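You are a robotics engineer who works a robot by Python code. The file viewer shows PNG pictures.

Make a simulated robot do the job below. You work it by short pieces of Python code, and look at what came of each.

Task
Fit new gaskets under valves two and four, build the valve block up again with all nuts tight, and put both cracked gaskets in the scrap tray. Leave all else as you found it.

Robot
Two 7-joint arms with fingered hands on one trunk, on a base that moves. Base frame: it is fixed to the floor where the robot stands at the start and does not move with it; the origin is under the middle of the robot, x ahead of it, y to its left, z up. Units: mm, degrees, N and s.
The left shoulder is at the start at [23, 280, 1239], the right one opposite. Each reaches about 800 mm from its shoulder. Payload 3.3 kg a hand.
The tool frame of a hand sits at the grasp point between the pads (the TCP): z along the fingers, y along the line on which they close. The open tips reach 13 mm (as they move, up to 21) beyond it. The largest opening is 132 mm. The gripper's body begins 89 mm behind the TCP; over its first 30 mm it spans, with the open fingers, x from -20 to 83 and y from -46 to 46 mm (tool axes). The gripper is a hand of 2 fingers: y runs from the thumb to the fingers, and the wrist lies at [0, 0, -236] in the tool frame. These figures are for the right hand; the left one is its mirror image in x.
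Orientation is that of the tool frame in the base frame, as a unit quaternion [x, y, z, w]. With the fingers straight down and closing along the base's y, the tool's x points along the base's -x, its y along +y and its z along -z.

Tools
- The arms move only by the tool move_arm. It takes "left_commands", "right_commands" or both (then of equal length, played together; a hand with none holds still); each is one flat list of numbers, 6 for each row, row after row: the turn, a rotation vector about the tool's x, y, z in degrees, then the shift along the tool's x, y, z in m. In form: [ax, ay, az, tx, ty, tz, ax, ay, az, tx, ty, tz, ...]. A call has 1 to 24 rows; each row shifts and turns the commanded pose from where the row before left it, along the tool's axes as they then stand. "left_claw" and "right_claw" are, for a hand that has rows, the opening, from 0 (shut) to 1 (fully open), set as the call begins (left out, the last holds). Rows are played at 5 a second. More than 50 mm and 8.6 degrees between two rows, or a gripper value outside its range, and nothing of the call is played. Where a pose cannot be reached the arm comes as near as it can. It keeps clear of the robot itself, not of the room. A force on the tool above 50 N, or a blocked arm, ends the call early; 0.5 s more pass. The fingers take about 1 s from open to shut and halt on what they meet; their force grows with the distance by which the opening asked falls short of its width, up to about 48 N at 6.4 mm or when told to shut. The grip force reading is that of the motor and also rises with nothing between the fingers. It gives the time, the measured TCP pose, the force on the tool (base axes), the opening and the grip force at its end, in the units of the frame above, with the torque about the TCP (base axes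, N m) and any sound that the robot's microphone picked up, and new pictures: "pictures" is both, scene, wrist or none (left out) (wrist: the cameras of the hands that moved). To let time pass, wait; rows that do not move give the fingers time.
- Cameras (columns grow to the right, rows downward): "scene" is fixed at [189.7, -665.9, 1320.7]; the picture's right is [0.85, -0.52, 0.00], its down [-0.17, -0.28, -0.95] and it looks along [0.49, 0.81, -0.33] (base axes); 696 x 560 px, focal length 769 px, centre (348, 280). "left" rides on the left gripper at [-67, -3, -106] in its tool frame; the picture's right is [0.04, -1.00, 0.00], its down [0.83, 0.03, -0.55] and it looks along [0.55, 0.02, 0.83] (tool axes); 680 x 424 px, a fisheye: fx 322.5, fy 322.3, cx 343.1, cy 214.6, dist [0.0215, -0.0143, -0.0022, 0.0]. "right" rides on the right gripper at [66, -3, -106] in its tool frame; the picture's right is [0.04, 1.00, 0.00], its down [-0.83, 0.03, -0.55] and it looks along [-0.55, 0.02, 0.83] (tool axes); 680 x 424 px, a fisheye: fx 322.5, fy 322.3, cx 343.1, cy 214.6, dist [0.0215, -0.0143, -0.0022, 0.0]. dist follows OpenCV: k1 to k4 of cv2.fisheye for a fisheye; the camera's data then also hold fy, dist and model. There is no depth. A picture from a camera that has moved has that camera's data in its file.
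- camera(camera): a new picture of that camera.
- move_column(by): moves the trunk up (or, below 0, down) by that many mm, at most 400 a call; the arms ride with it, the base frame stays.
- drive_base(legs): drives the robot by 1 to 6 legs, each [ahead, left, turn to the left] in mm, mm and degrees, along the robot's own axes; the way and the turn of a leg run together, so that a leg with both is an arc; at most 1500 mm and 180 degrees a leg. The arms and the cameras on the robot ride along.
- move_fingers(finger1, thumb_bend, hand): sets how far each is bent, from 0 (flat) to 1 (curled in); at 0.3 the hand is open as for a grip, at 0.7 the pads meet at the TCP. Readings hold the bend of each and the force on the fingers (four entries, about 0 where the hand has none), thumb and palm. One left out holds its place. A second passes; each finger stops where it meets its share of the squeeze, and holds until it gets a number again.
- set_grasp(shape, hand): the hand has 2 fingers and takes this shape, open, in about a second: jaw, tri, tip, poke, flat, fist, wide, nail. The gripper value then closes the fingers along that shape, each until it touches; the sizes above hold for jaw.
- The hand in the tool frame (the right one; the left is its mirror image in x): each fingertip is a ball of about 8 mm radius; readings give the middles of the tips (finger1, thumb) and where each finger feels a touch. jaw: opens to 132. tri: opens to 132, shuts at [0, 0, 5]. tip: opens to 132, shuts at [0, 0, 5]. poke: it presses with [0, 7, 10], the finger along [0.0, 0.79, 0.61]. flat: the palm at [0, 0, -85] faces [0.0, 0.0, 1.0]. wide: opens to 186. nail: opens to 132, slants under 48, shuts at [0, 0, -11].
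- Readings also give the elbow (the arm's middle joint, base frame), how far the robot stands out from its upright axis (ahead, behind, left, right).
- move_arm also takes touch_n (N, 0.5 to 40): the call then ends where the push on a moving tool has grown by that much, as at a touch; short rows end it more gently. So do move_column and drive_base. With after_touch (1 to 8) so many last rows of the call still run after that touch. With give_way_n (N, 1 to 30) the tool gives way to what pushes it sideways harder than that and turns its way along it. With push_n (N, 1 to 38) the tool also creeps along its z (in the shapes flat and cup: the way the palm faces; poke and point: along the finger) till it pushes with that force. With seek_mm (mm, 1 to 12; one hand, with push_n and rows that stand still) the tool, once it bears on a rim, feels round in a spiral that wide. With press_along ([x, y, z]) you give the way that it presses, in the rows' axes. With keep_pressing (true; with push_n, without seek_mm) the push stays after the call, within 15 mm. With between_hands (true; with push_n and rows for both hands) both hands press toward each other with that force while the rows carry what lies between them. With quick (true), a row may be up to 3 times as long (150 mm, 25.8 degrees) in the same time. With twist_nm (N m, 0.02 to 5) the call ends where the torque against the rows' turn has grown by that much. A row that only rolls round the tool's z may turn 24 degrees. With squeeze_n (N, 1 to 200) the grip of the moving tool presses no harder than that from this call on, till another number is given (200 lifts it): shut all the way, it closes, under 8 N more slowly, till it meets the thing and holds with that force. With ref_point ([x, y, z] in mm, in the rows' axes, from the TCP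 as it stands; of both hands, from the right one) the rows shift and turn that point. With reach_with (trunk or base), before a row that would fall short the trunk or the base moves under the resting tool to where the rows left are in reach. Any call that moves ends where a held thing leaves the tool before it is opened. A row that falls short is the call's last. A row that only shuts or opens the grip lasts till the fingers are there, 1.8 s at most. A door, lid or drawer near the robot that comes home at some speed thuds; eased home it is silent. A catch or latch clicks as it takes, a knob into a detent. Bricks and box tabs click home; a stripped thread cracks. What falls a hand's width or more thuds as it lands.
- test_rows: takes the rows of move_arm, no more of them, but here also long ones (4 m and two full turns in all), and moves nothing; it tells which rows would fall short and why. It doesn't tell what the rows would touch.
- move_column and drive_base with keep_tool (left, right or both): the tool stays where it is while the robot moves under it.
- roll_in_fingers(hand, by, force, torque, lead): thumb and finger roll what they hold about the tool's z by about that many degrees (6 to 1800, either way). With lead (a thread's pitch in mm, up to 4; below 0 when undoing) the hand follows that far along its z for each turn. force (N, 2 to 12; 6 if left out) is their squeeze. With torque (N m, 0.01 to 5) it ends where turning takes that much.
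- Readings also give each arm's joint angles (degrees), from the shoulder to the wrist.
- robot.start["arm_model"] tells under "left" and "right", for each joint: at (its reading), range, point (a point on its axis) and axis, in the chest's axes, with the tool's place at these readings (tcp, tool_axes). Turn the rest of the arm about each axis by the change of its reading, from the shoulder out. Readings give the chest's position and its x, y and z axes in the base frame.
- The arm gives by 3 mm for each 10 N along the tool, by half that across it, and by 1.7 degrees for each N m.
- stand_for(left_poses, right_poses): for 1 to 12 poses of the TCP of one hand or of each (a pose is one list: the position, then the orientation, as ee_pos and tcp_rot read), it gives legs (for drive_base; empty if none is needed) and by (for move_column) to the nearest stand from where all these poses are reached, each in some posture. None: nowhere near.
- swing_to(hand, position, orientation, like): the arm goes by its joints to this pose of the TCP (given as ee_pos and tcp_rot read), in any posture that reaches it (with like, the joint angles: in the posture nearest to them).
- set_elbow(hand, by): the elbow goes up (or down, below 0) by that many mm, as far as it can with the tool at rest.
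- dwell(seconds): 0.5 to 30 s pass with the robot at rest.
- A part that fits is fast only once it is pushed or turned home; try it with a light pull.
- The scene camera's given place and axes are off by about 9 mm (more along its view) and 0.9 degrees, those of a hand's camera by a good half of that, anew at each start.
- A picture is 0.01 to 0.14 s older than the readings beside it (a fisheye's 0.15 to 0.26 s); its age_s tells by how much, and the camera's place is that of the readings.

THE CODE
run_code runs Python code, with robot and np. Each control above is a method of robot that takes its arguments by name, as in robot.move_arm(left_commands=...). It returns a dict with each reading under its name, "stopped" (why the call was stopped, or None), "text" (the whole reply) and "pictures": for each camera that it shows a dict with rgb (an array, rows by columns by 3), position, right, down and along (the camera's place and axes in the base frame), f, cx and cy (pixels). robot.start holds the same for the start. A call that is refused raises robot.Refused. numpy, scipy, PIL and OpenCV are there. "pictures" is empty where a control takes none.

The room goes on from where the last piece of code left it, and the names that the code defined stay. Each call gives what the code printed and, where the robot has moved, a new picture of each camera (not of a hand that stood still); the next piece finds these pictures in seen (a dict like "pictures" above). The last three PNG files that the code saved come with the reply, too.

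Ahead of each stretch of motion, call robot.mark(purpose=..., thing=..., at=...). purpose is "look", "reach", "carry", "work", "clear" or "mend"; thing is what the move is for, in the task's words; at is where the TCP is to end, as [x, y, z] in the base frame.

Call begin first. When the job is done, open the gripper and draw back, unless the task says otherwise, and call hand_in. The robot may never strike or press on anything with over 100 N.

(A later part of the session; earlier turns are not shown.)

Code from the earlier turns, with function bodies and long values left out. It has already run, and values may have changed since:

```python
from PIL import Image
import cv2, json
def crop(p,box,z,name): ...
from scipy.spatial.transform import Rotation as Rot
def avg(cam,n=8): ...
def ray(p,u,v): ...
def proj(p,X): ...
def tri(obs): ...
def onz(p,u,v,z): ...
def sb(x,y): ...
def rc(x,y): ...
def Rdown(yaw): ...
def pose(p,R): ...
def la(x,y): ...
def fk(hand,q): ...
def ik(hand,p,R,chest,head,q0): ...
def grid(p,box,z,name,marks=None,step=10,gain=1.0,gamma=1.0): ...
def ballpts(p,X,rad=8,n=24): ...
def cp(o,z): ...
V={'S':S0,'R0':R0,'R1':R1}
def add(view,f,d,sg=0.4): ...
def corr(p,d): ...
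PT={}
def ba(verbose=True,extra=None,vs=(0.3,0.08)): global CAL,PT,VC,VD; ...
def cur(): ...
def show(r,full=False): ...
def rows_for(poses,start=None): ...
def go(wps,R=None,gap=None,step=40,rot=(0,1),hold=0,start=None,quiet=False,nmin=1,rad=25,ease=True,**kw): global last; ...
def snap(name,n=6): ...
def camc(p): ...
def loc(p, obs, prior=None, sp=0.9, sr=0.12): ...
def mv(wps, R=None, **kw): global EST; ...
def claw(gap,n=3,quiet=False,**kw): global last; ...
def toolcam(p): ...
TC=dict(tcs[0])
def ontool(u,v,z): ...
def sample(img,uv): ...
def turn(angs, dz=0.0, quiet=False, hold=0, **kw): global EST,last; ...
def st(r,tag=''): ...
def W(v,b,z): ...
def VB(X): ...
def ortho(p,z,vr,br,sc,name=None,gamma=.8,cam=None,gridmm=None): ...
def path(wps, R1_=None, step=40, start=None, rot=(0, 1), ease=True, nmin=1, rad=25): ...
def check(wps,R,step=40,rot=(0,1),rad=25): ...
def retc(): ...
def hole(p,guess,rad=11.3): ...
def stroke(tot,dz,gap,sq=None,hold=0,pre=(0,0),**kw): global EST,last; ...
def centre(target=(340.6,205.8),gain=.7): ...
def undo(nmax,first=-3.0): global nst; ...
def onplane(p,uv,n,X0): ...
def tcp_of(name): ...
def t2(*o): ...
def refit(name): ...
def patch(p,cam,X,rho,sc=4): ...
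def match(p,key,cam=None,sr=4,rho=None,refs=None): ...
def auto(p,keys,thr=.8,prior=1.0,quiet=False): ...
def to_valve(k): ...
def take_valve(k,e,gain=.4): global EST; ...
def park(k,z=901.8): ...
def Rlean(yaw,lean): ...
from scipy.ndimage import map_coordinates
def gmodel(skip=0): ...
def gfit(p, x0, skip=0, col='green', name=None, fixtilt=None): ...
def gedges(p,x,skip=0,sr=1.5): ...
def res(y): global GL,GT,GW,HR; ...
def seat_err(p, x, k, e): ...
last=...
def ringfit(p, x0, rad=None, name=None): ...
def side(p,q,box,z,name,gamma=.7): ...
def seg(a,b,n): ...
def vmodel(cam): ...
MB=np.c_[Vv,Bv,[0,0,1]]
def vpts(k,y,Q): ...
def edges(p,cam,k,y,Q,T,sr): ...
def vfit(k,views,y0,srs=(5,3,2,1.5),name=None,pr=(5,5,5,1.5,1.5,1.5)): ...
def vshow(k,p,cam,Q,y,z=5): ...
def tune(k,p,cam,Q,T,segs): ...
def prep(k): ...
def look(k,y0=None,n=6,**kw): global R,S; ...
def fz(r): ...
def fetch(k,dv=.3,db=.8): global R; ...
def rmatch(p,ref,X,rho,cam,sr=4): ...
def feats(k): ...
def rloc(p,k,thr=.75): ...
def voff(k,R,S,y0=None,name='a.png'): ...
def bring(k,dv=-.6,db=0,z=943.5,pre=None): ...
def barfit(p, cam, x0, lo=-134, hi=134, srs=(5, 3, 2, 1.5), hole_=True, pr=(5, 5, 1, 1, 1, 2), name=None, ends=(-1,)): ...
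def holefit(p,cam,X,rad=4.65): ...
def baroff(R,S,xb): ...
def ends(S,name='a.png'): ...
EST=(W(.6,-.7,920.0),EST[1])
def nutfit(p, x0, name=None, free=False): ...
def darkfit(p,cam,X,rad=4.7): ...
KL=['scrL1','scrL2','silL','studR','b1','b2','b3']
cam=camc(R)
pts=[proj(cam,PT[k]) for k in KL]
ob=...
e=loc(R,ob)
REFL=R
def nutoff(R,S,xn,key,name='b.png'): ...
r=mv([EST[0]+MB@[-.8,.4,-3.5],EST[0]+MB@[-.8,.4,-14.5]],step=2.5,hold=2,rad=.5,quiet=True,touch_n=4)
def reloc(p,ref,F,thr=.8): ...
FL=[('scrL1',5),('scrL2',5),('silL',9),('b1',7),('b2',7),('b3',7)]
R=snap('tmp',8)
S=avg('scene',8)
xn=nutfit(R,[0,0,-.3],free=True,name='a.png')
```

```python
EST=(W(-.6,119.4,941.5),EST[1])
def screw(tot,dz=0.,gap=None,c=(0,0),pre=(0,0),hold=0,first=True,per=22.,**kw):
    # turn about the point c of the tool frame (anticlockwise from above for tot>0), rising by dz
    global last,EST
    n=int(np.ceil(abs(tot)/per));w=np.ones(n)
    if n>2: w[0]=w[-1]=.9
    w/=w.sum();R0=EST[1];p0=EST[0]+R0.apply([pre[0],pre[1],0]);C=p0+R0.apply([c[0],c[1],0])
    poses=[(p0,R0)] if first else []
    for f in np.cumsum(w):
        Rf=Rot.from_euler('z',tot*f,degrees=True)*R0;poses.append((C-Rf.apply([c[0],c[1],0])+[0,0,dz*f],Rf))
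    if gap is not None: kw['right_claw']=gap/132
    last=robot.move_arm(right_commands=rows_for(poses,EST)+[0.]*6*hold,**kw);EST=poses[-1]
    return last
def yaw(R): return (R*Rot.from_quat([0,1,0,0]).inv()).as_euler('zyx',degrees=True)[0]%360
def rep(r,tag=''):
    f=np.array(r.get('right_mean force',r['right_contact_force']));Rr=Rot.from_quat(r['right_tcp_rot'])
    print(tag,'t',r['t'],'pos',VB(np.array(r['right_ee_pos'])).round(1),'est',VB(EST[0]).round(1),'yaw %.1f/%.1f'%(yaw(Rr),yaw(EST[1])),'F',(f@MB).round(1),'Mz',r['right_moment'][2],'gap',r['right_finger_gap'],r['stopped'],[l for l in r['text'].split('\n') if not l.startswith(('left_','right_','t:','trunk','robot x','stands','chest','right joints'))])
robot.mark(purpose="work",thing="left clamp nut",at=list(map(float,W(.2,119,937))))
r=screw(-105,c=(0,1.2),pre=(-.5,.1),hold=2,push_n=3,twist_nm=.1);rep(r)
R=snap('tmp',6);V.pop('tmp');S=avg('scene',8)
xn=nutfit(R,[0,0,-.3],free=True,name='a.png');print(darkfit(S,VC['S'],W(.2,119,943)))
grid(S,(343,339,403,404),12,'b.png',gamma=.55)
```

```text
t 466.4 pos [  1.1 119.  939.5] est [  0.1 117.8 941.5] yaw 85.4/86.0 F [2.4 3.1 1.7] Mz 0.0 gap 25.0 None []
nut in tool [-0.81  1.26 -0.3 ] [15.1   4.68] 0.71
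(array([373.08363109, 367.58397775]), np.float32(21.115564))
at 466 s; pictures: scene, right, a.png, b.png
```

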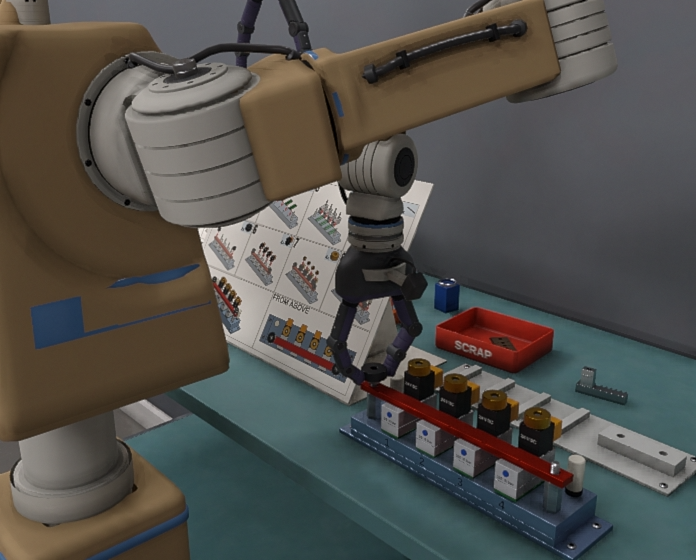

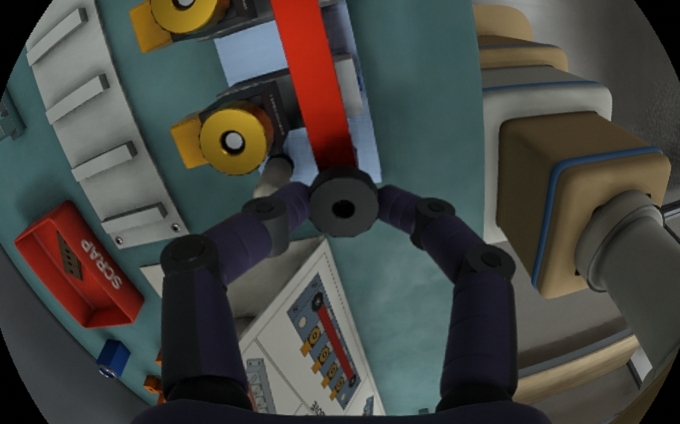

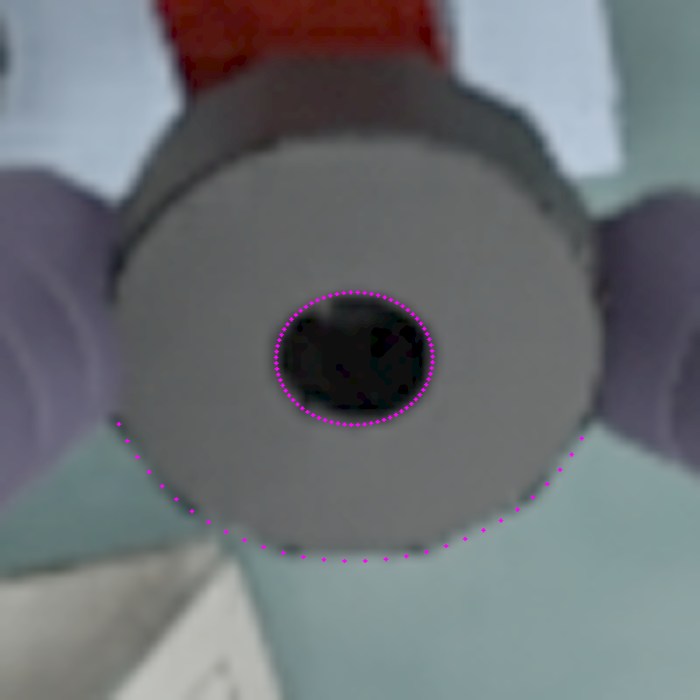

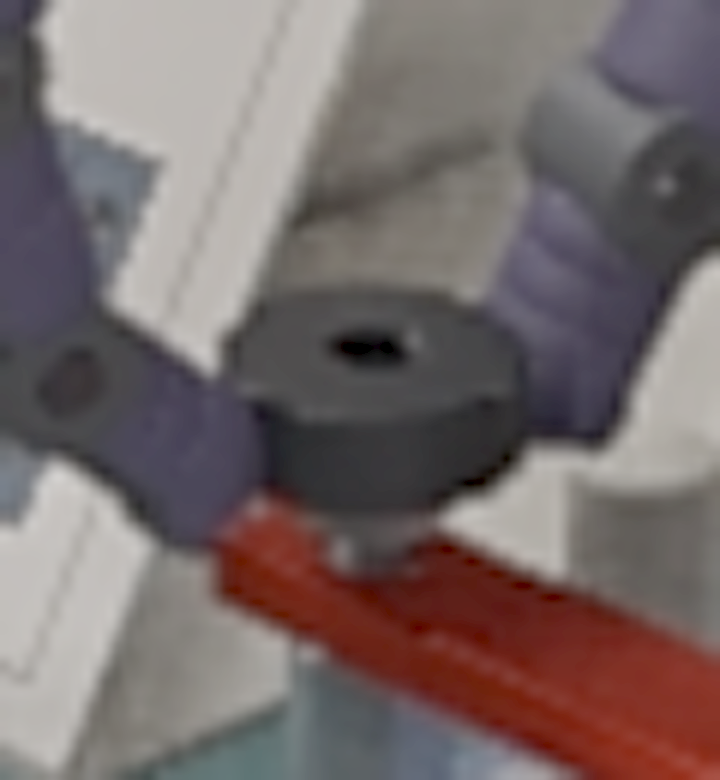

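```python
def b2t(d): return EST[1].inv().apply(MB@np.r_[d,0])[:2]
r=screw(105,dz=.5,gap=38,pre=b2t([.5,.9]),hold=2);rep(r)
R=snap('tmp',6);V.pop('tmp');S=avg('scene',8)
xn=nutfit(R,[0,0,-.3],free=True,name='a.png');reloc(R,REFL,FL);o=nutoff(R,S,xn,'studL')
```

```text
t 468.0 pos [  0.9 119.  939.9] est [  0.6 118.7 942. ] yaw 190.9/191.0 F [-0.3  0.3  0. ] Mz -0.02 gap 40.1 None []
nut in tool [-2.48  0.3  -0.3 ] [15.24  4.85] 0.98
   scrL1 0.95 [2.5 1. ];   scrL2 0.94 [2.2 2. ];   silL 0.97 [2.9 2.1];
offset from reading [-1.98 -2.4   1.24  0.03 -0.06  0.07] res [-2.1 -0.7  1.  -0.8  0.8  1.3]
nut top minus stud tip: hand [-2.33 -1.81  9.1 ] rays [-0.13 -1.75 12.53] [-0.37 -1.41 12.68] scene px [373.8 367.5] 17.9
at 468 s; pictures: scene, right, a.png, b.png
```

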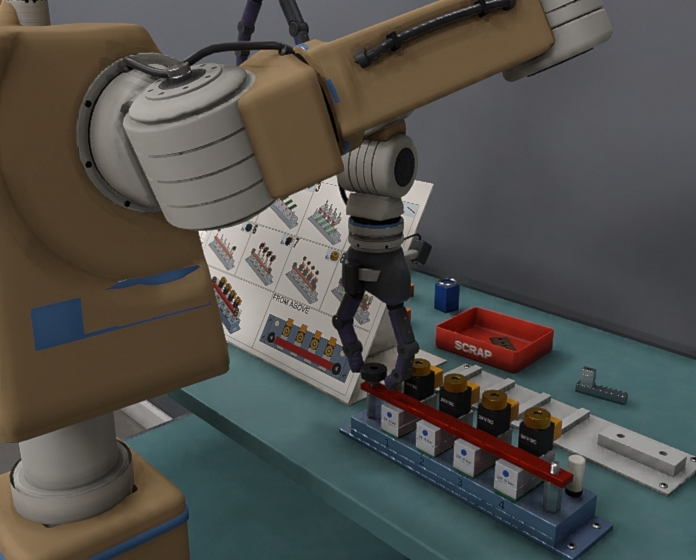

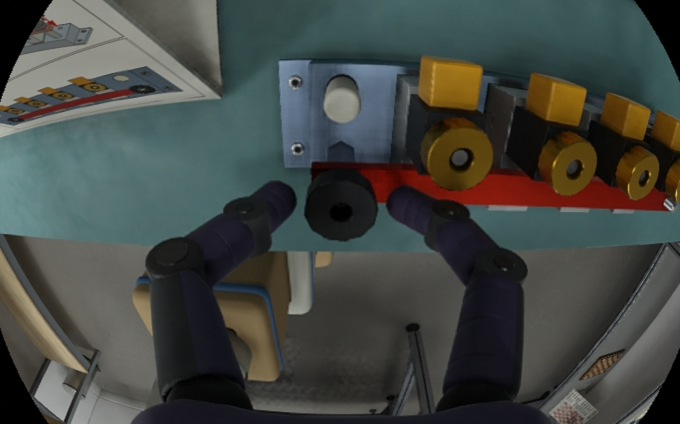

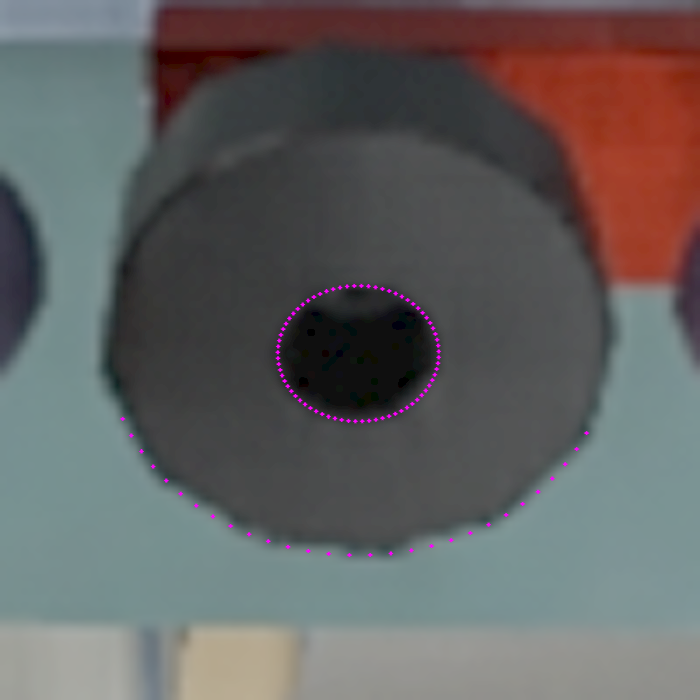

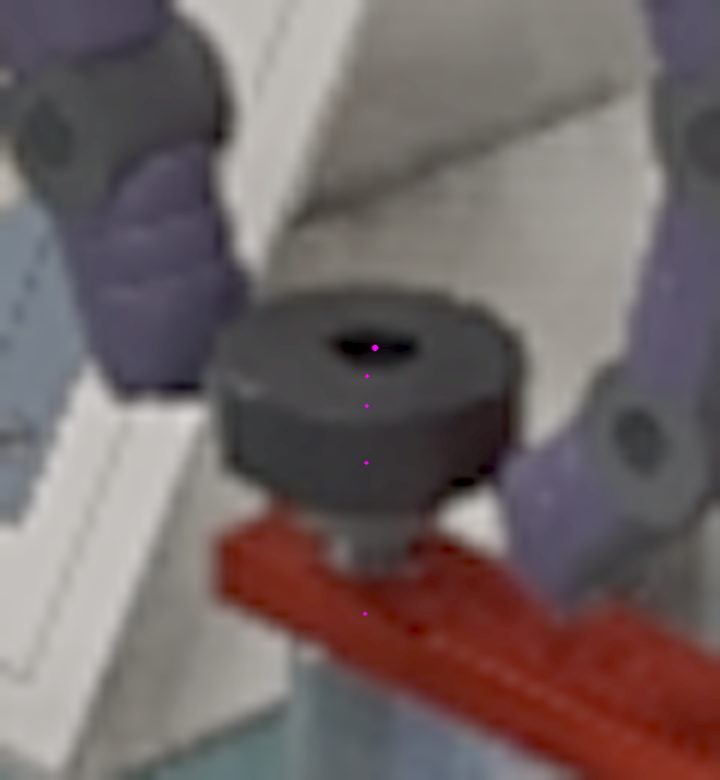

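```python
def screw(tot,dz=0.,gap=None,c=(0,0),pre=(0,0),up=0.,hold=0,first=True,per=22.,**kw):
    global last,EST
    n=int(np.ceil(abs(tot)/per));w=np.ones(n)
    if n>2: w[0]=w[-1]=.9
    w/=w.sum();R0=EST[1];p0=EST[0]+R0.apply([pre[0],pre[1],0])+[0,0,up];C=p0+R0.apply([c[0],c[1],0])
    poses=[(p0,R0)] if first else []
    for f in np.cumsum(w):
        Rf=Rot.from_euler('z',tot*f,degrees=True)*R0;poses.append((C-Rf.apply([c[0],c[1],0])+[0,0,dz*f],Rf))
    if gap is not None: kw['right_claw']=gap/132
    last=robot.move_arm(right_commands=rows_for(poses,EST)+[0.]*6*hold,**kw);EST=poses[-1]
    return last
EST=(np.r_[EST[0][:2],939.9],EST[1])
def height(key,zg,n=6):
    global S
    S=avg('scene',n);X=np.r_[PT[key][:2],zg];c,q=darkfit(S,VC['S'],X)
    zs=np.arange(930,950,.05);rows=proj(VC['S'],np.c_[np.tile(PT[key][:2],(len(zs),1)),zs])[:,1]
    return round(float(zs[np.abs(rows-c[1]).argmin()]),2),c.round(1),round(float(q),1)
print(height('nutL',942.7))
r=screw(-105,gap=0,pre=(-.3,.1),up=1.6,hold=1,squeeze_n=15,push_n=2.5,twist_nm=.1);rep(r,'fwd')
print(height('nutL',942.5),nutfit(avg('right',3),[0,0,-1.],free=True))
if not r['stopped']:
    r=screw(105,dz=.6,gap=37,hold=1);rep(r,'back')
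    print(height('nutL',942.5),nutfit(avg('right',3),[0,0,-1.],free=True))
```

```text
(942.55, array([373.7, 367.5]), 18.0)
fwd t 469.7 pos [  0.1 117.3 939.4] est [  0.3 118.6 941.5] yaw 85.7/86.0 F [-0.7 -1.4  3.9] Mz 0.05 gap 26.7 None []
nut in tool [-2.59  0.87 -1.  ] [15.13  4.76] 0.68
(942.0, array([373. , 367.9]), 21.4) [-2.5929444   0.86725081 -1.        ]
back t 471.9 pos [  0.5 117.2 939.7] est [  0.3 118.6 942.1] yaw 190.8/191.0 F [ 0.6  0.4 -0.2] Mz 0.01 gap 37.6 None []
nut in tool [-2.05 -0.34 -1.  ] [14.97  4.73] 0.73
(942.1, array([373.6, 367.8]), 18.3) [-2.0485209  -0.34242146 -1.        ]
at 472 s; pictures: scene
```

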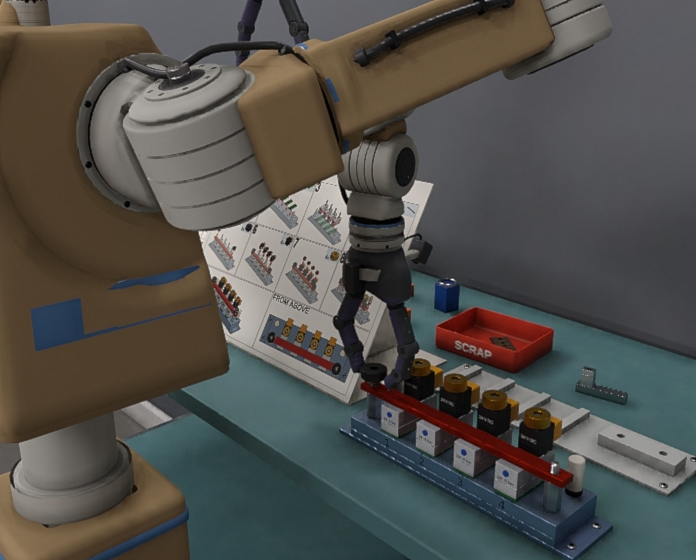

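```python
EST=(np.r_[EST[0][:2],939.7],EST[1])
HL=[942.1]
def run(key,H,n,up0=0.,zrel=-1.5,stop=938.7,tw=.1,gap=37):
    for i in range(n):
        p=avg('right',2);h=hole(p,(341,207));xn=ontool(h[0],h[1],zrel)
        e=np.array([xn[0]*.4,(xn[1]-.4)*.6]);e=np.clip(e,-.8,.8) if np.hypot(*e)>.3 and h[2]>.12 else np.zeros(2)
        r=screw(-105,dz=-.36,gap=0,pre=e,up=up0 if i==0 else 0,squeeze_n=15,twist_nm=tw)
        print('hole',h.round(1),'pre',e.round(1),end=' ');rep(r,'fwd')
        if r['stopped'] or abs(r['right_moment'][2])>.09 or np.abs(r['right_contact_force']).max()>9 or not 23<r['right_finger_gap']<30: return False
        r=screw(105,gap=gap,hold=1)
        hh=height(key,H[-1]-.3,4);H.append(hh[0]);print('     back',VB(np.array(r['right_ee_pos'])).round(1),r['right_finger_gap'],r['stopped'],'height',hh)
        if r['stopped'] or hh[0]<stop: return False
    return True
run('nutL',HL,4,up0=1.2,zrel=-2.)
```

```text
hole [339.  211.    0.4] pre [-0.3 -0.5] fwd t 473.5 pos [  1.  118.4 938.5] est [ -0.1 119.1 940.5] yaw 85.6/86.0 F [ 0.8 -1.5  0.7] Mz 0.06 gap 26.5 None []
     back [  0.8 119.6 938.6] 37.1 None height (942.05, array([373.8, 367.9]), 18.7)
hole [340.6 211.6   0.4] pre [-0.4 -0.1] fwd t 477.9 pos [  0.5 119.3 938.1] est [ -0.5 119.2 940.2] yaw 85.5/86.0 F [-1.6  0.7  0.1] Mz 0.02 gap 25.7 None []
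     back [  0.5 119.5 938.2] 37.4 None height (941.9, array([373.5, 368. ]), 19.2)
hole [342.4 208.4   0.4] pre [0.2 0.3] fwd t 482.7 pos [ -0.6 119.3 938.6] est [ -0.3 118.9 939.8] yaw 85.5/86.0 F [0.3 1.7 0.3] Mz 0.05 gap 25.5 None []
     back [ -0.9 119.2 938.7] 37.0 None height (941.6, array([373.6, 368.2]), 18.5)
hole [340.6 208.4   0.4] pre [0. 0.] fwd t 487.7 pos [ -0.6 119.8 938.2] est [ -0.3 118.9 939.5] yaw 85.4/86.0 F [2.  0.5 0. ] Mz 0.02 gap 24.3 None []
     back [ -0.8 119.  938.3] 37.7 None height (941.05, array([373.5, 368.7]), 18.7)
at 490 s; pictures: scene
```

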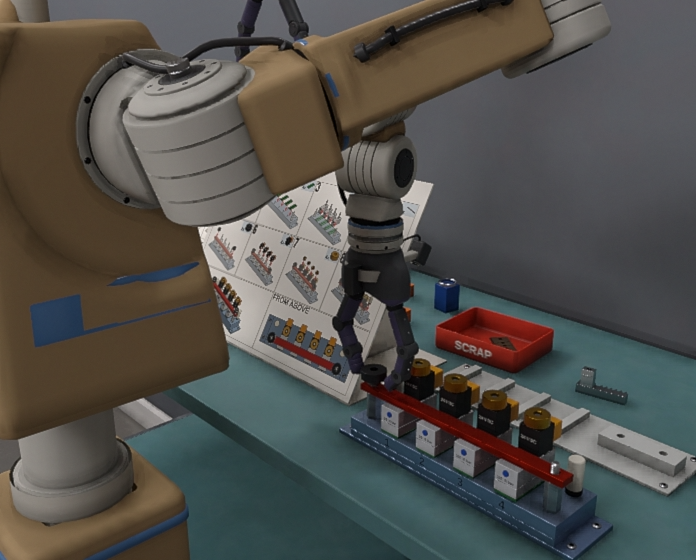

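```python
def hgt(S,key,zg):
    X=np.r_[PT[key][:2],zg];c,q=darkfit(S,VC['S'],X)
    zs=np.arange(930,950,.05);rows=proj(VC['S'],np.c_[np.tile(PT[key][:2],(len(zs),1)),zs])[:,1]
    return round(float(zs[np.abs(rows-c[1]).argmin()]),2),c.round(1),round(float(q),1)
print('original',hgt(V['S'],'nutL',937.5),hgt(V['S'],'nutR',937.5))
def hole2(p,guess=(341,207),rad=11.3):
    g=cv2.GaussianBlur(p['rgb'].astype(np.float32).mean(-1),(0,0),.6);t=np.radians(np.linspace(-15,195,36));D=np.c_[np.cos(t),np.sin(t)*.86];c=np.array(guess,float)
    for stp,n in((1,9),(.2,5)):
        cs=c+stp*np.stack(np.meshgrid(np.arange(-n,n+1),np.arange(-n,n+1)),-1).reshape(-1,2)
        a=cs[:,None]+D*(rad+1.2);b=cs[:,None]+D*(rad-1.2)
        va=map_coordinates(g,[a[...,1],a[...,0]],order=1);vb=map_coordinates(g,[b[...,1],b[...,0]],order=1);sc=((va-vb)/(va+vb+12)).mean(1);c=cs[sc.argmax()]
    return np.r_[c,sc.max()]
def run(key,H,n,up=0.,zrel=-1.5,tw=.1,gap=37,per=22.):
    for i in range(n):
        p=robot.camera(camera='right')['pictures']['right'];h=hole2(p);xn=ontool(h[0],h[1],zrel)
        e=np.array([xn[0]*.4,(xn[1]-.4)*.5]);e=np.clip(e,-.8,.8) if np.hypot(*e)>.35 and h[2]>.12 else np.zeros(2)
        r=screw(-105,dz=-.3,gap=0,pre=e,up=up,squeeze_n=15,twist_nm=tw,per=per)
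        print('hole',h.round(1),'pre',e.round(1),end=' ');rep(r,'fwd')
        if r['stopped'] or abs(r['right_moment'][2])>.09 or np.abs(r['right_contact_force']).max()>9 or not 23<r['right_finger_gap']<30: return False
        r=screw(105,gap=gap,hold=1)
        if r['stopped']: rep(r,'back');return False
    hh=height(key,H[-1]-.3*n,6);H.append(hh[0]);print('height',hh)
    return True
run('nutL',HL,5,up=.2,zrel=-2.)
```

```text
original (937.75, array([373.3, 371.3]), 23.1) (937.2, array([555.8, 455.8]), 27.9)
hole [342.4 209.2   0.4] pre [0. 0.] fwd t 492.6 pos [ -0.4 119.7 938.2] est [ -0.3 118.9 939.4] yaw 85.4/86.0 F [ 3.3  0.9 -0.2] Mz 0.04 gap 25.4 None []
hole [341.2 211.    0.4] pre [0. 0.] fwd t 497.6 pos [  0.3 118.7 937.3] est [ -0.3 118.9 939.3] yaw 85.5/86.0 F [-1.4  0.4  0.1] Mz 0.04 gap 26.0 None []
hole [341.6 209.2   0.4] pre [0. 0.] fwd t 502.3 pos [  0.1 118.8 937.5] est [ -0.3 118.9 939.2] yaw 85.2/86.0 F [-0.5 -0.4 -0.7] Mz 0.04 gap 25.3 None []
hole [339.6 207.4   0.4] pre [ 0.4 -0.3] fwd t 506.9 pos [  0.2 118.8 936.5] est [  0.  119.3 939.1] yaw 85.4/86.0 F [-1.1  0.6  0.1] Mz 0.03 gap 24.6 None []
hole [343.  212.4   0.4] pre [-0.6  0.4] fwd t 512.3 pos [  0.1 118.9 934.3] est [ -0.5 118.9 939. ] yaw 85.4/86.0 F [0.9 1.7 0.4] Mz 0.03 gap 24.9 None []
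height (939.4, array([373.5, 370. ]), 17.9)
at 515 s; pictures: scene
```

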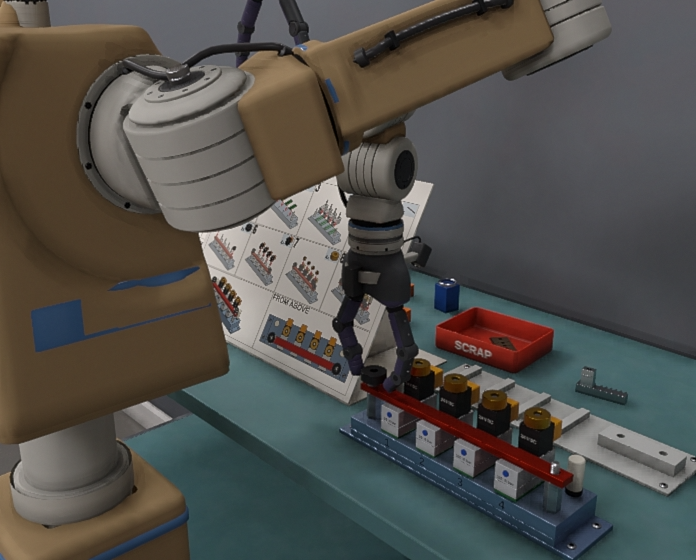

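```python
rep(last)
R=snap('tmp',6);V.pop('tmp')
xn=nutfit(R,[0,0,-.3],free=True,name='a.png');print(VB(reloc(R,REFL,FL)));o=nutoff(R,S,xn,'studL')
cam=R['cam'];Bc=np.c_[cam['right'],cam['down'],cam['along']];Bt=np.c_[TC['right'],TC['down'],TC['along']]
print('TCP from camera',VB(cam['position']-Bc@Bt.T@TC['position']))
```

```text
t 514.7 pos [  0.1 117.3 937.5] est [ -0.5 118.9 939. ] yaw 190.8/191.0 F [ 0.1 -0.3 -0.2] Mz -0.03 gap 37.0 None []
nut in tool [-0.52 -0.47 -0.3 ] [15.09  4.84] 0.99
   scrL1 0.93 [0.3 0.3];   scrL2 0.91 [0.2 0.9];   silL 0.96 [0.6 1.1];   b1 0.95 [1.4 1.4];   b2 0.97 [1.8 1.1];   b3 0.97 [2.5 0.8];
offset from reading [-0.92 -1.59  0.42  0.16 -0.27  0.32] res [-1.  -0.7 -0.1 -0.9  0.2 -1.3  1.3  0.5 -0.5  0.6 -1.6  1.3]
[ -1.06395001 115.9360267  937.91749958]
nut top minus stud tip: hand [-2.22 -1.11  6.32] rays [-0.31 -1.08  9.38] [-0.37 -0.99  9.42] scene px [373.5 370. ] 17.9
TCP from camera [ -1.18233144 118.00663141 936.13325939]
at 515 s; pictures: a.png, b.png
```

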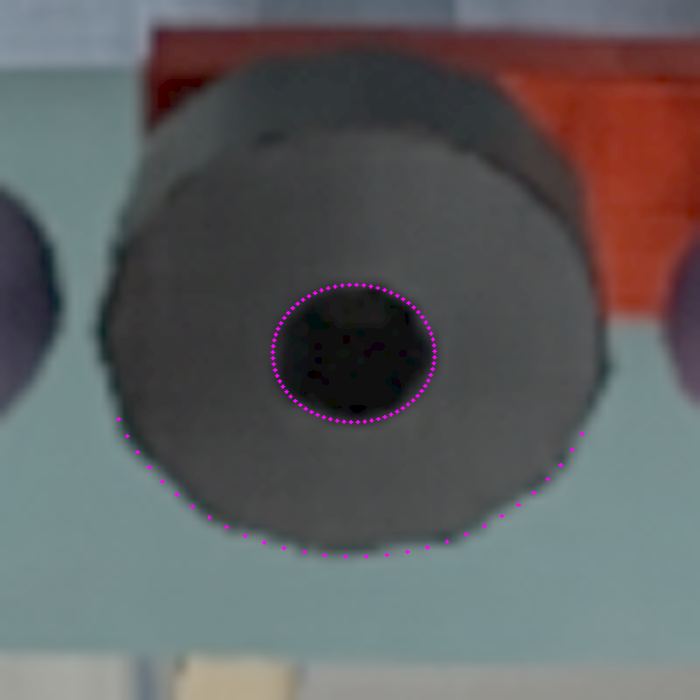

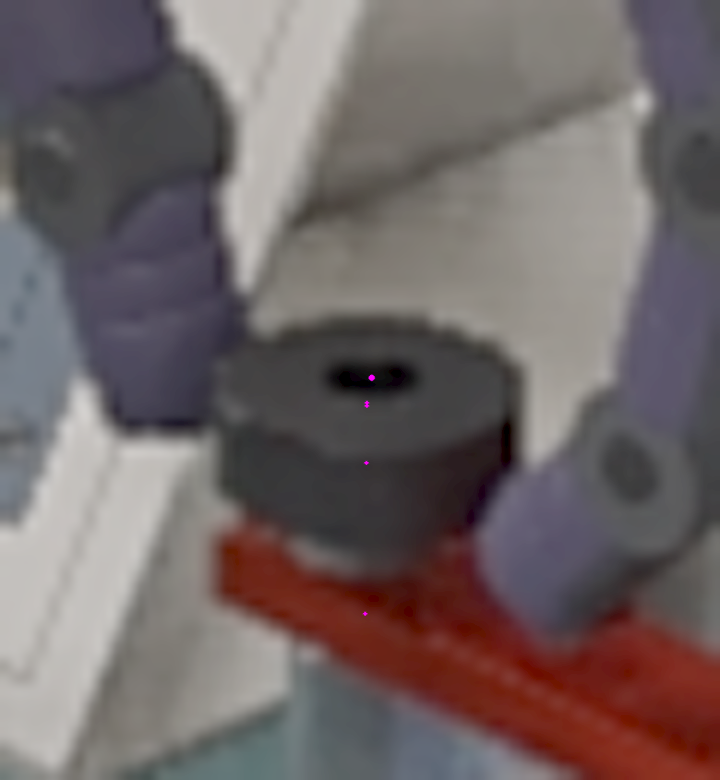

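```python
EST=(np.r_[EST[0][:2],937.0],EST[1])
ok=run('nutL',HL,3,up=.4,zrel=-1.5,per=18.)
print(ok);rep(last)
```

```text
hole [338.8 207.4   0.4] pre [ 0.2 -0.5] fwd t 517.4 pos [  0.9 119.4 935.9] est [ -0.3 119.4 937.1] yaw 85.4/86.0 F [0.5 2.  0.4] Mz 0.02 gap 25.3 None []
hole [340.2 209.6   0.4] pre [0. 0.] fwd t 522.1 pos [  0.1 120.1 935.1] est [ -0.3 119.4 937.2] yaw 85.5/86.0 F [-1.5 -0.1  0.4] Mz 0.02 gap 24.9 None []
hole [340.  208.6   0.4] pre [0. 0.] fwd t 526.6 pos [  0.6 118.1 935.3] est [ -0.3 119.4 937.3] yaw 85.7/86.0 F [-1.9 -0.4  0.5] Mz 0.03 gap 25.2 None []
height (938.25, array([373.6, 370.9]), 17.8)
True
 t 529.0 pos [  1.3 118.5 936.5] est [ -0.3 119.4 937.3] yaw 190.7/191.0 F [ 0.  -0.4 -0.3] Mz 0.02 gap 37.0 None []
at 529 s; pictures: scene
```

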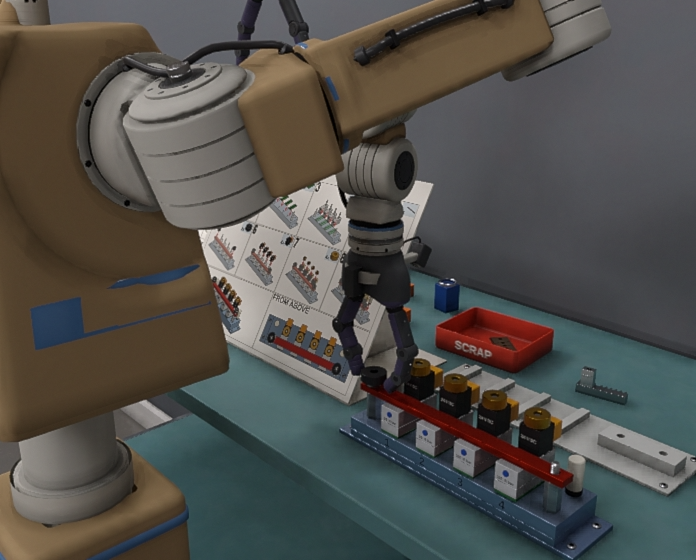

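```python
def slow(tot=-105,tw=.08,per=9.,sq=15,zrel=-1.,up=.25):
    p=robot.camera(camera='right')['pictures']['right'];h=hole2(p);xn=ontool(h[0],h[1],zrel)
    e=np.array([xn[0]*.4,(xn[1]-.4)*.5]);e=np.clip(e,-.8,.8) if np.hypot(*e)>.35 and h[2]>.12 else np.zeros(2)
    r=screw(tot,dz=.3*tot/105,gap=0,pre=e,up=up,squeeze_n=sq,twist_nm=tw,per=per);print('hole',h.round(1),'pre',e.round(1),end=' ');rep(r,'fwd');return r
def torque(n=8):
    m=[robot.camera(camera='right') for i in range(n)]
    return [q.get('right_moment') for q in m]
r=slow()
if not r['stopped']:
    r=screw(105,gap=37,hold=1);print(height('nutL',938))
print(r['text'][:400])
```

```text
hole [340.  209.6   0.4] pre [-0.3 -0.2] fwd t 533.3 pos [  0.9 118.6 936.3] est [ -0.6 119.6 937.3] yaw 85.5/86.0 F [0.5 3.3 0. ] Mz 0.07 gap 24.6 stopped in row 13 (right hand): the torque grew by the amount asked; the commanded pose is now the measured one ['stopped in row 13 (right hand): the torque grew by the amount asked; the commanded pose is now the measured one']
t: 533.3
left_ee_pos: [670.6, 307.9, 1254.1]
left_tcp_rot: [-0.09, 0.996, 0.001, -0.001]
left_contact_force: [-0.4, -0.1, -0.3]
left_moment: [0.01, -0.01, 0.0]
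left_finger_gap: 131.9
left_finger_force: 0.2
left_shape: jaw
left_bend: [0.3, 0.3]
left_finger forces: [0.0, 0.0, 0.1, 0.0, 0.0, 0.0]
left_fingertips: [[-0.5, 72.7, 4.9], [0.2, -74.5, 5.2]]
left_joint angles: [155.2, -11.0, -143.3, 65.4, -
at 533 s; pictures: scene, right
```

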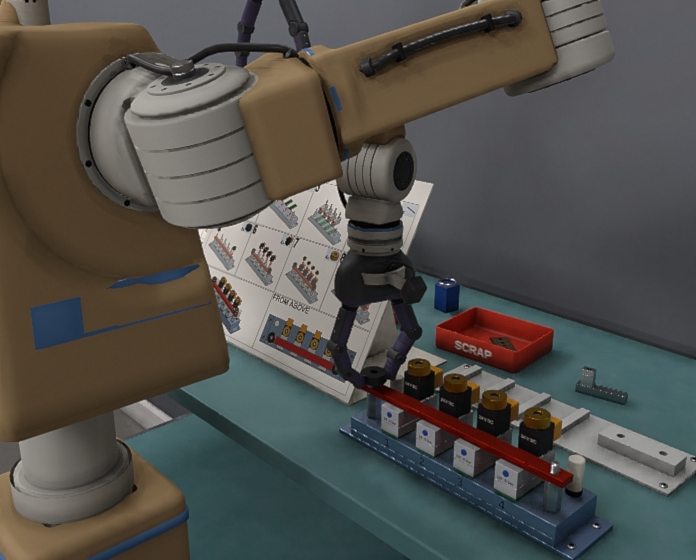

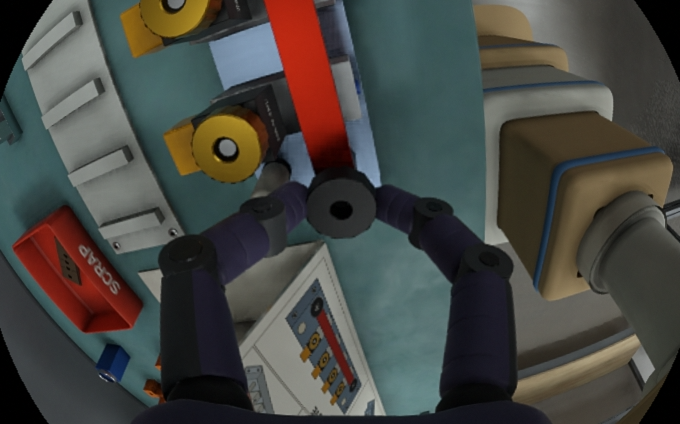

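```python
q=robot.camera(camera='right');print([k for k in q.keys()])
def reset(r):
    global EST
    EST=(np.array(r['right_ee_pos'],float),Rot.from_quat(r['right_tcp_rot']))
reset(last);print((EST[1]*Rot.from_quat([0,1,0,0]).inv()).as_euler('zyx',degrees=True))
print(height('nutL',938))
r=screw(191-yaw(EST[1]),gap=37,hold=1);rep(r);print(height('nutL',938))
print((Rot.from_quat(r['right_tcp_rot'])*Rot.from_quat([0,1,0,0]).inv()).as_euler('zyx',degrees=True))
side(V['S'],S,(348,350,400,400),12,'a.png',gamma=.55)
```

```text
['stopped', 'text', 'taken', 'pictures']
[85.54204651 -0.09043068  0.23977402]
(938.0, array([373.5, 371.1]), 20.4)
 t 535.6 pos [ -0.5 117.7 936.5] est [  0.9 118.6 936.3] yaw 191.3/191.0 F [ 0.6 -0.3  0. ] Mz -0.01 gap 37.4 None []
(938.15, array([373.6, 371. ]), 17.9)
[-168.74977918    0.34218171   -0.03370272]
at 536 s; pictures: scene, right, a.png
```

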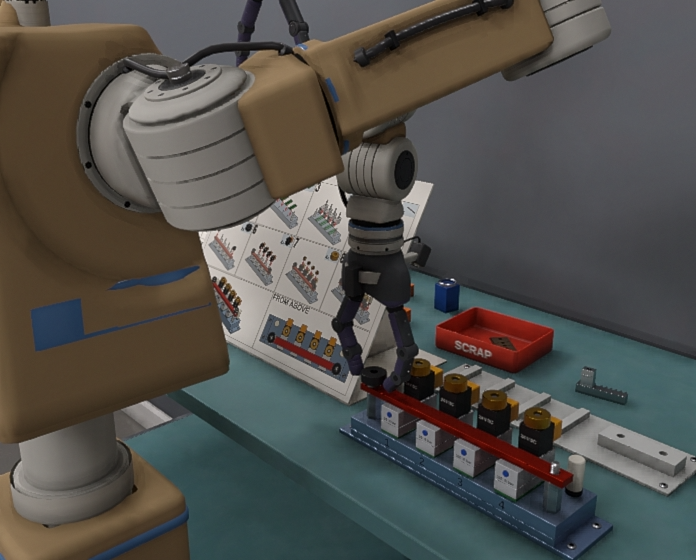

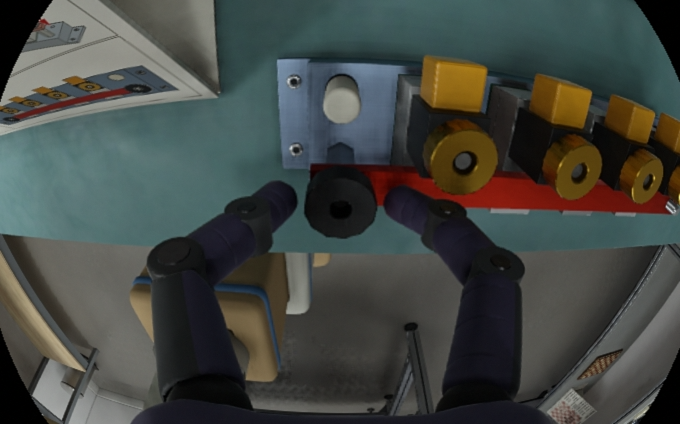

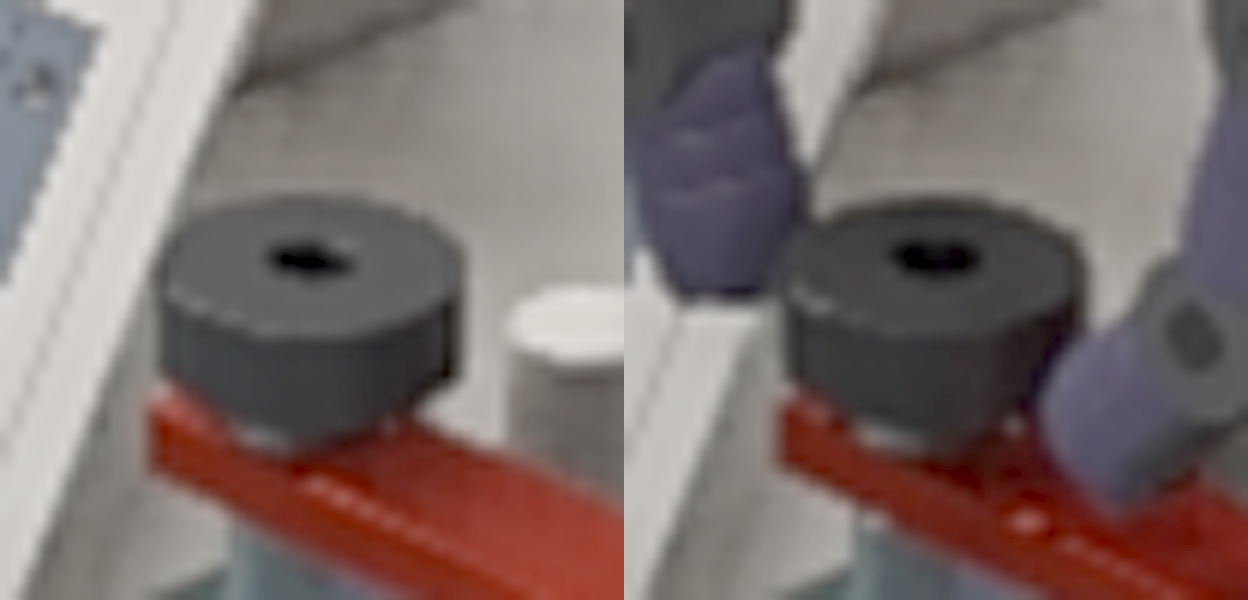

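```python
def phase(p,xn):
    # angle of the nut's twelve corners in the tool frame, from its outline on the far side
    im=p['rgb'].astype(np.float32);t=np.radians(np.arange(105,256,1.5));D=np.c_[np.cos(t),np.sin(t),0*t];s=np.arange(13,17,.05)
    uv=proj(TC,xn+D[:,None]*s[None,:,None]);G=np.stack([map_coordinates(im[...,c],[uv[...,1],uv[...,0]],order=3) for c in range(3)],-1)
    rr=s[np.linalg.norm(np.gradient(G,axis=1),axis=2).argmax(1)];out=[]
    for n in(10,12,14,16):
        M=np.c_[0*t+1,np.cos(t),np.sin(t),np.cos(n*t),np.sin(n*t)];c=np.linalg.lstsq(M,rr,rcond=None)[0];out.append((n,round(float(np.hypot(*c[3:])),2),round(float(np.degrees(np.arctan2(c[4],c[3]))/n),1)))
    return out
P0=avg('right',6);xn=nutfit(P0,[0,0,-1.],free=True);print(phase(P0,xn))
r=slow(-100,tw=.12,per=5.,sq=20,up=0);reset(r)
P1=avg('right',6);xn=nutfit(P1,[0,0,-1.],free=True);print(phase(P1,xn));print(r['right_moment'],r['right_touch'],r['right_finger forces'])
side(P0,P1,(280,150,400,260),6,'a.png',gamma=.5)
```

```text
nut in tool [-0.73  0.01 -1.  ] [15.01  4.73] 1.0
[(10, 0.12, -7.3), (12, 0.29, -7.4), (14, 0.09, -6.0), (16, 0.03, -2.7)]
hole [340.  208.6   0.4] pre [0. 0.] fwd t 538.0 pos [  0.7 118.  934.8] est [  0.9 118.6 936. ] yaw 175.4/91.0 F [-0.8  1.2  0.7] Mz 0.09 gap 24.8 stopped in row 5 (right hand): the torque grew by the amount asked; the commanded pose is now the measured one ['stopped in row 5 (right hand): the torque grew by the amount asked; the commanded pose is now the measured one']
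nut in tool [-0.74  0.04 -1.  ] [15.04  4.62] 1.01
[(10, 0.08, -7.7), (12, 0.19, -9.9), (14, 0.0, -5.1), (16, 0.04, 0.7)]
[-0.01, 0.01, 0.09] [[-0.7, 13.7, 4.7], [0.1, -15.4, 3.8]] [18.7, 0.0, 0.0, 0.0, 18.8, 0.0]
at 538 s; pictures: scene, right, a.png
```

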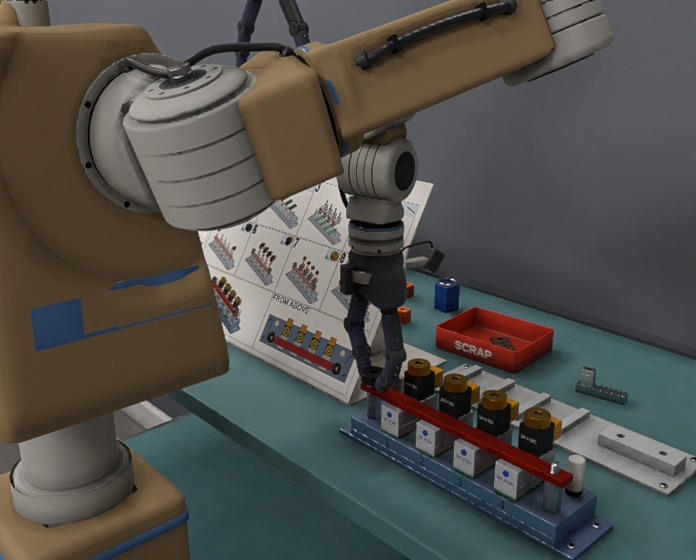

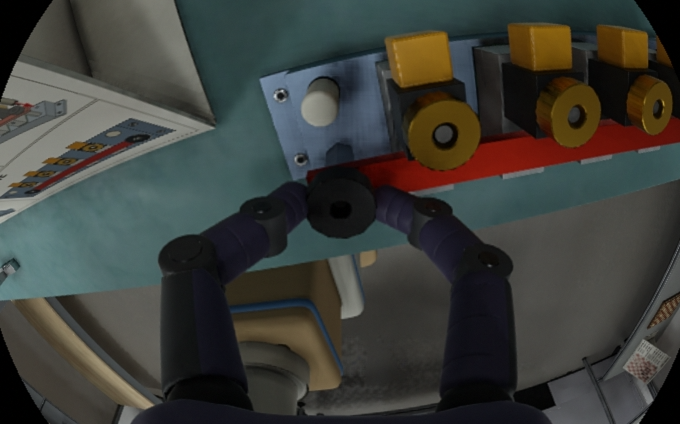

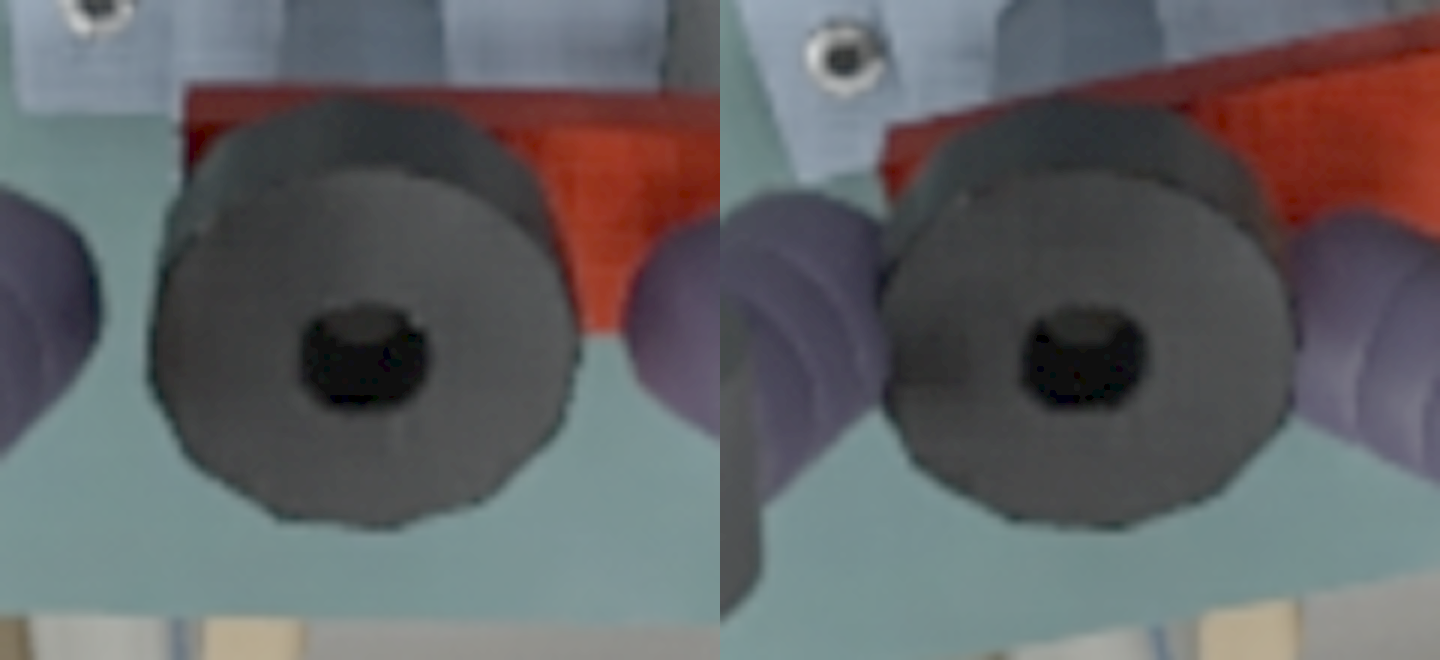

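```python
grid(V['S'],(150,160,440,410),5,'a.png',gamma=1.2)
Image.fromarray(np.hstack([V['R0']['rgb'],V['R1']['rgb']])).save('b.png')
for n in ('R3','R6'):
    p=V[n];xn=nutfit(p,[0,0,1. if n=='R3' else -1.3],free=True);print(n,yaw(p['tcp'][1]),phase(p,xn))
print(yaw(EST[1]))
```

```text
nut in tool [-1.34  0.55  1.  ] [15.03  4.74] 0.69
R3 101.03421574840073 [(10, 0.09, -0.5), (12, 0.22, 0.2), (14, 0.01, 6.0), (16, 0.07, 11.0)]
nut in tool [ 1.16  0.25 -1.3 ] [14.87  4.6 ] 0.99
R6 85.70397112589151 [(10, 0.12, -1.4), (12, 0.27, -0.9), (14, 0.09, -1.3), (16, 0.04, -9.8)]
175.4138195252469
at 538 s; pictures: a.png, b.png
```

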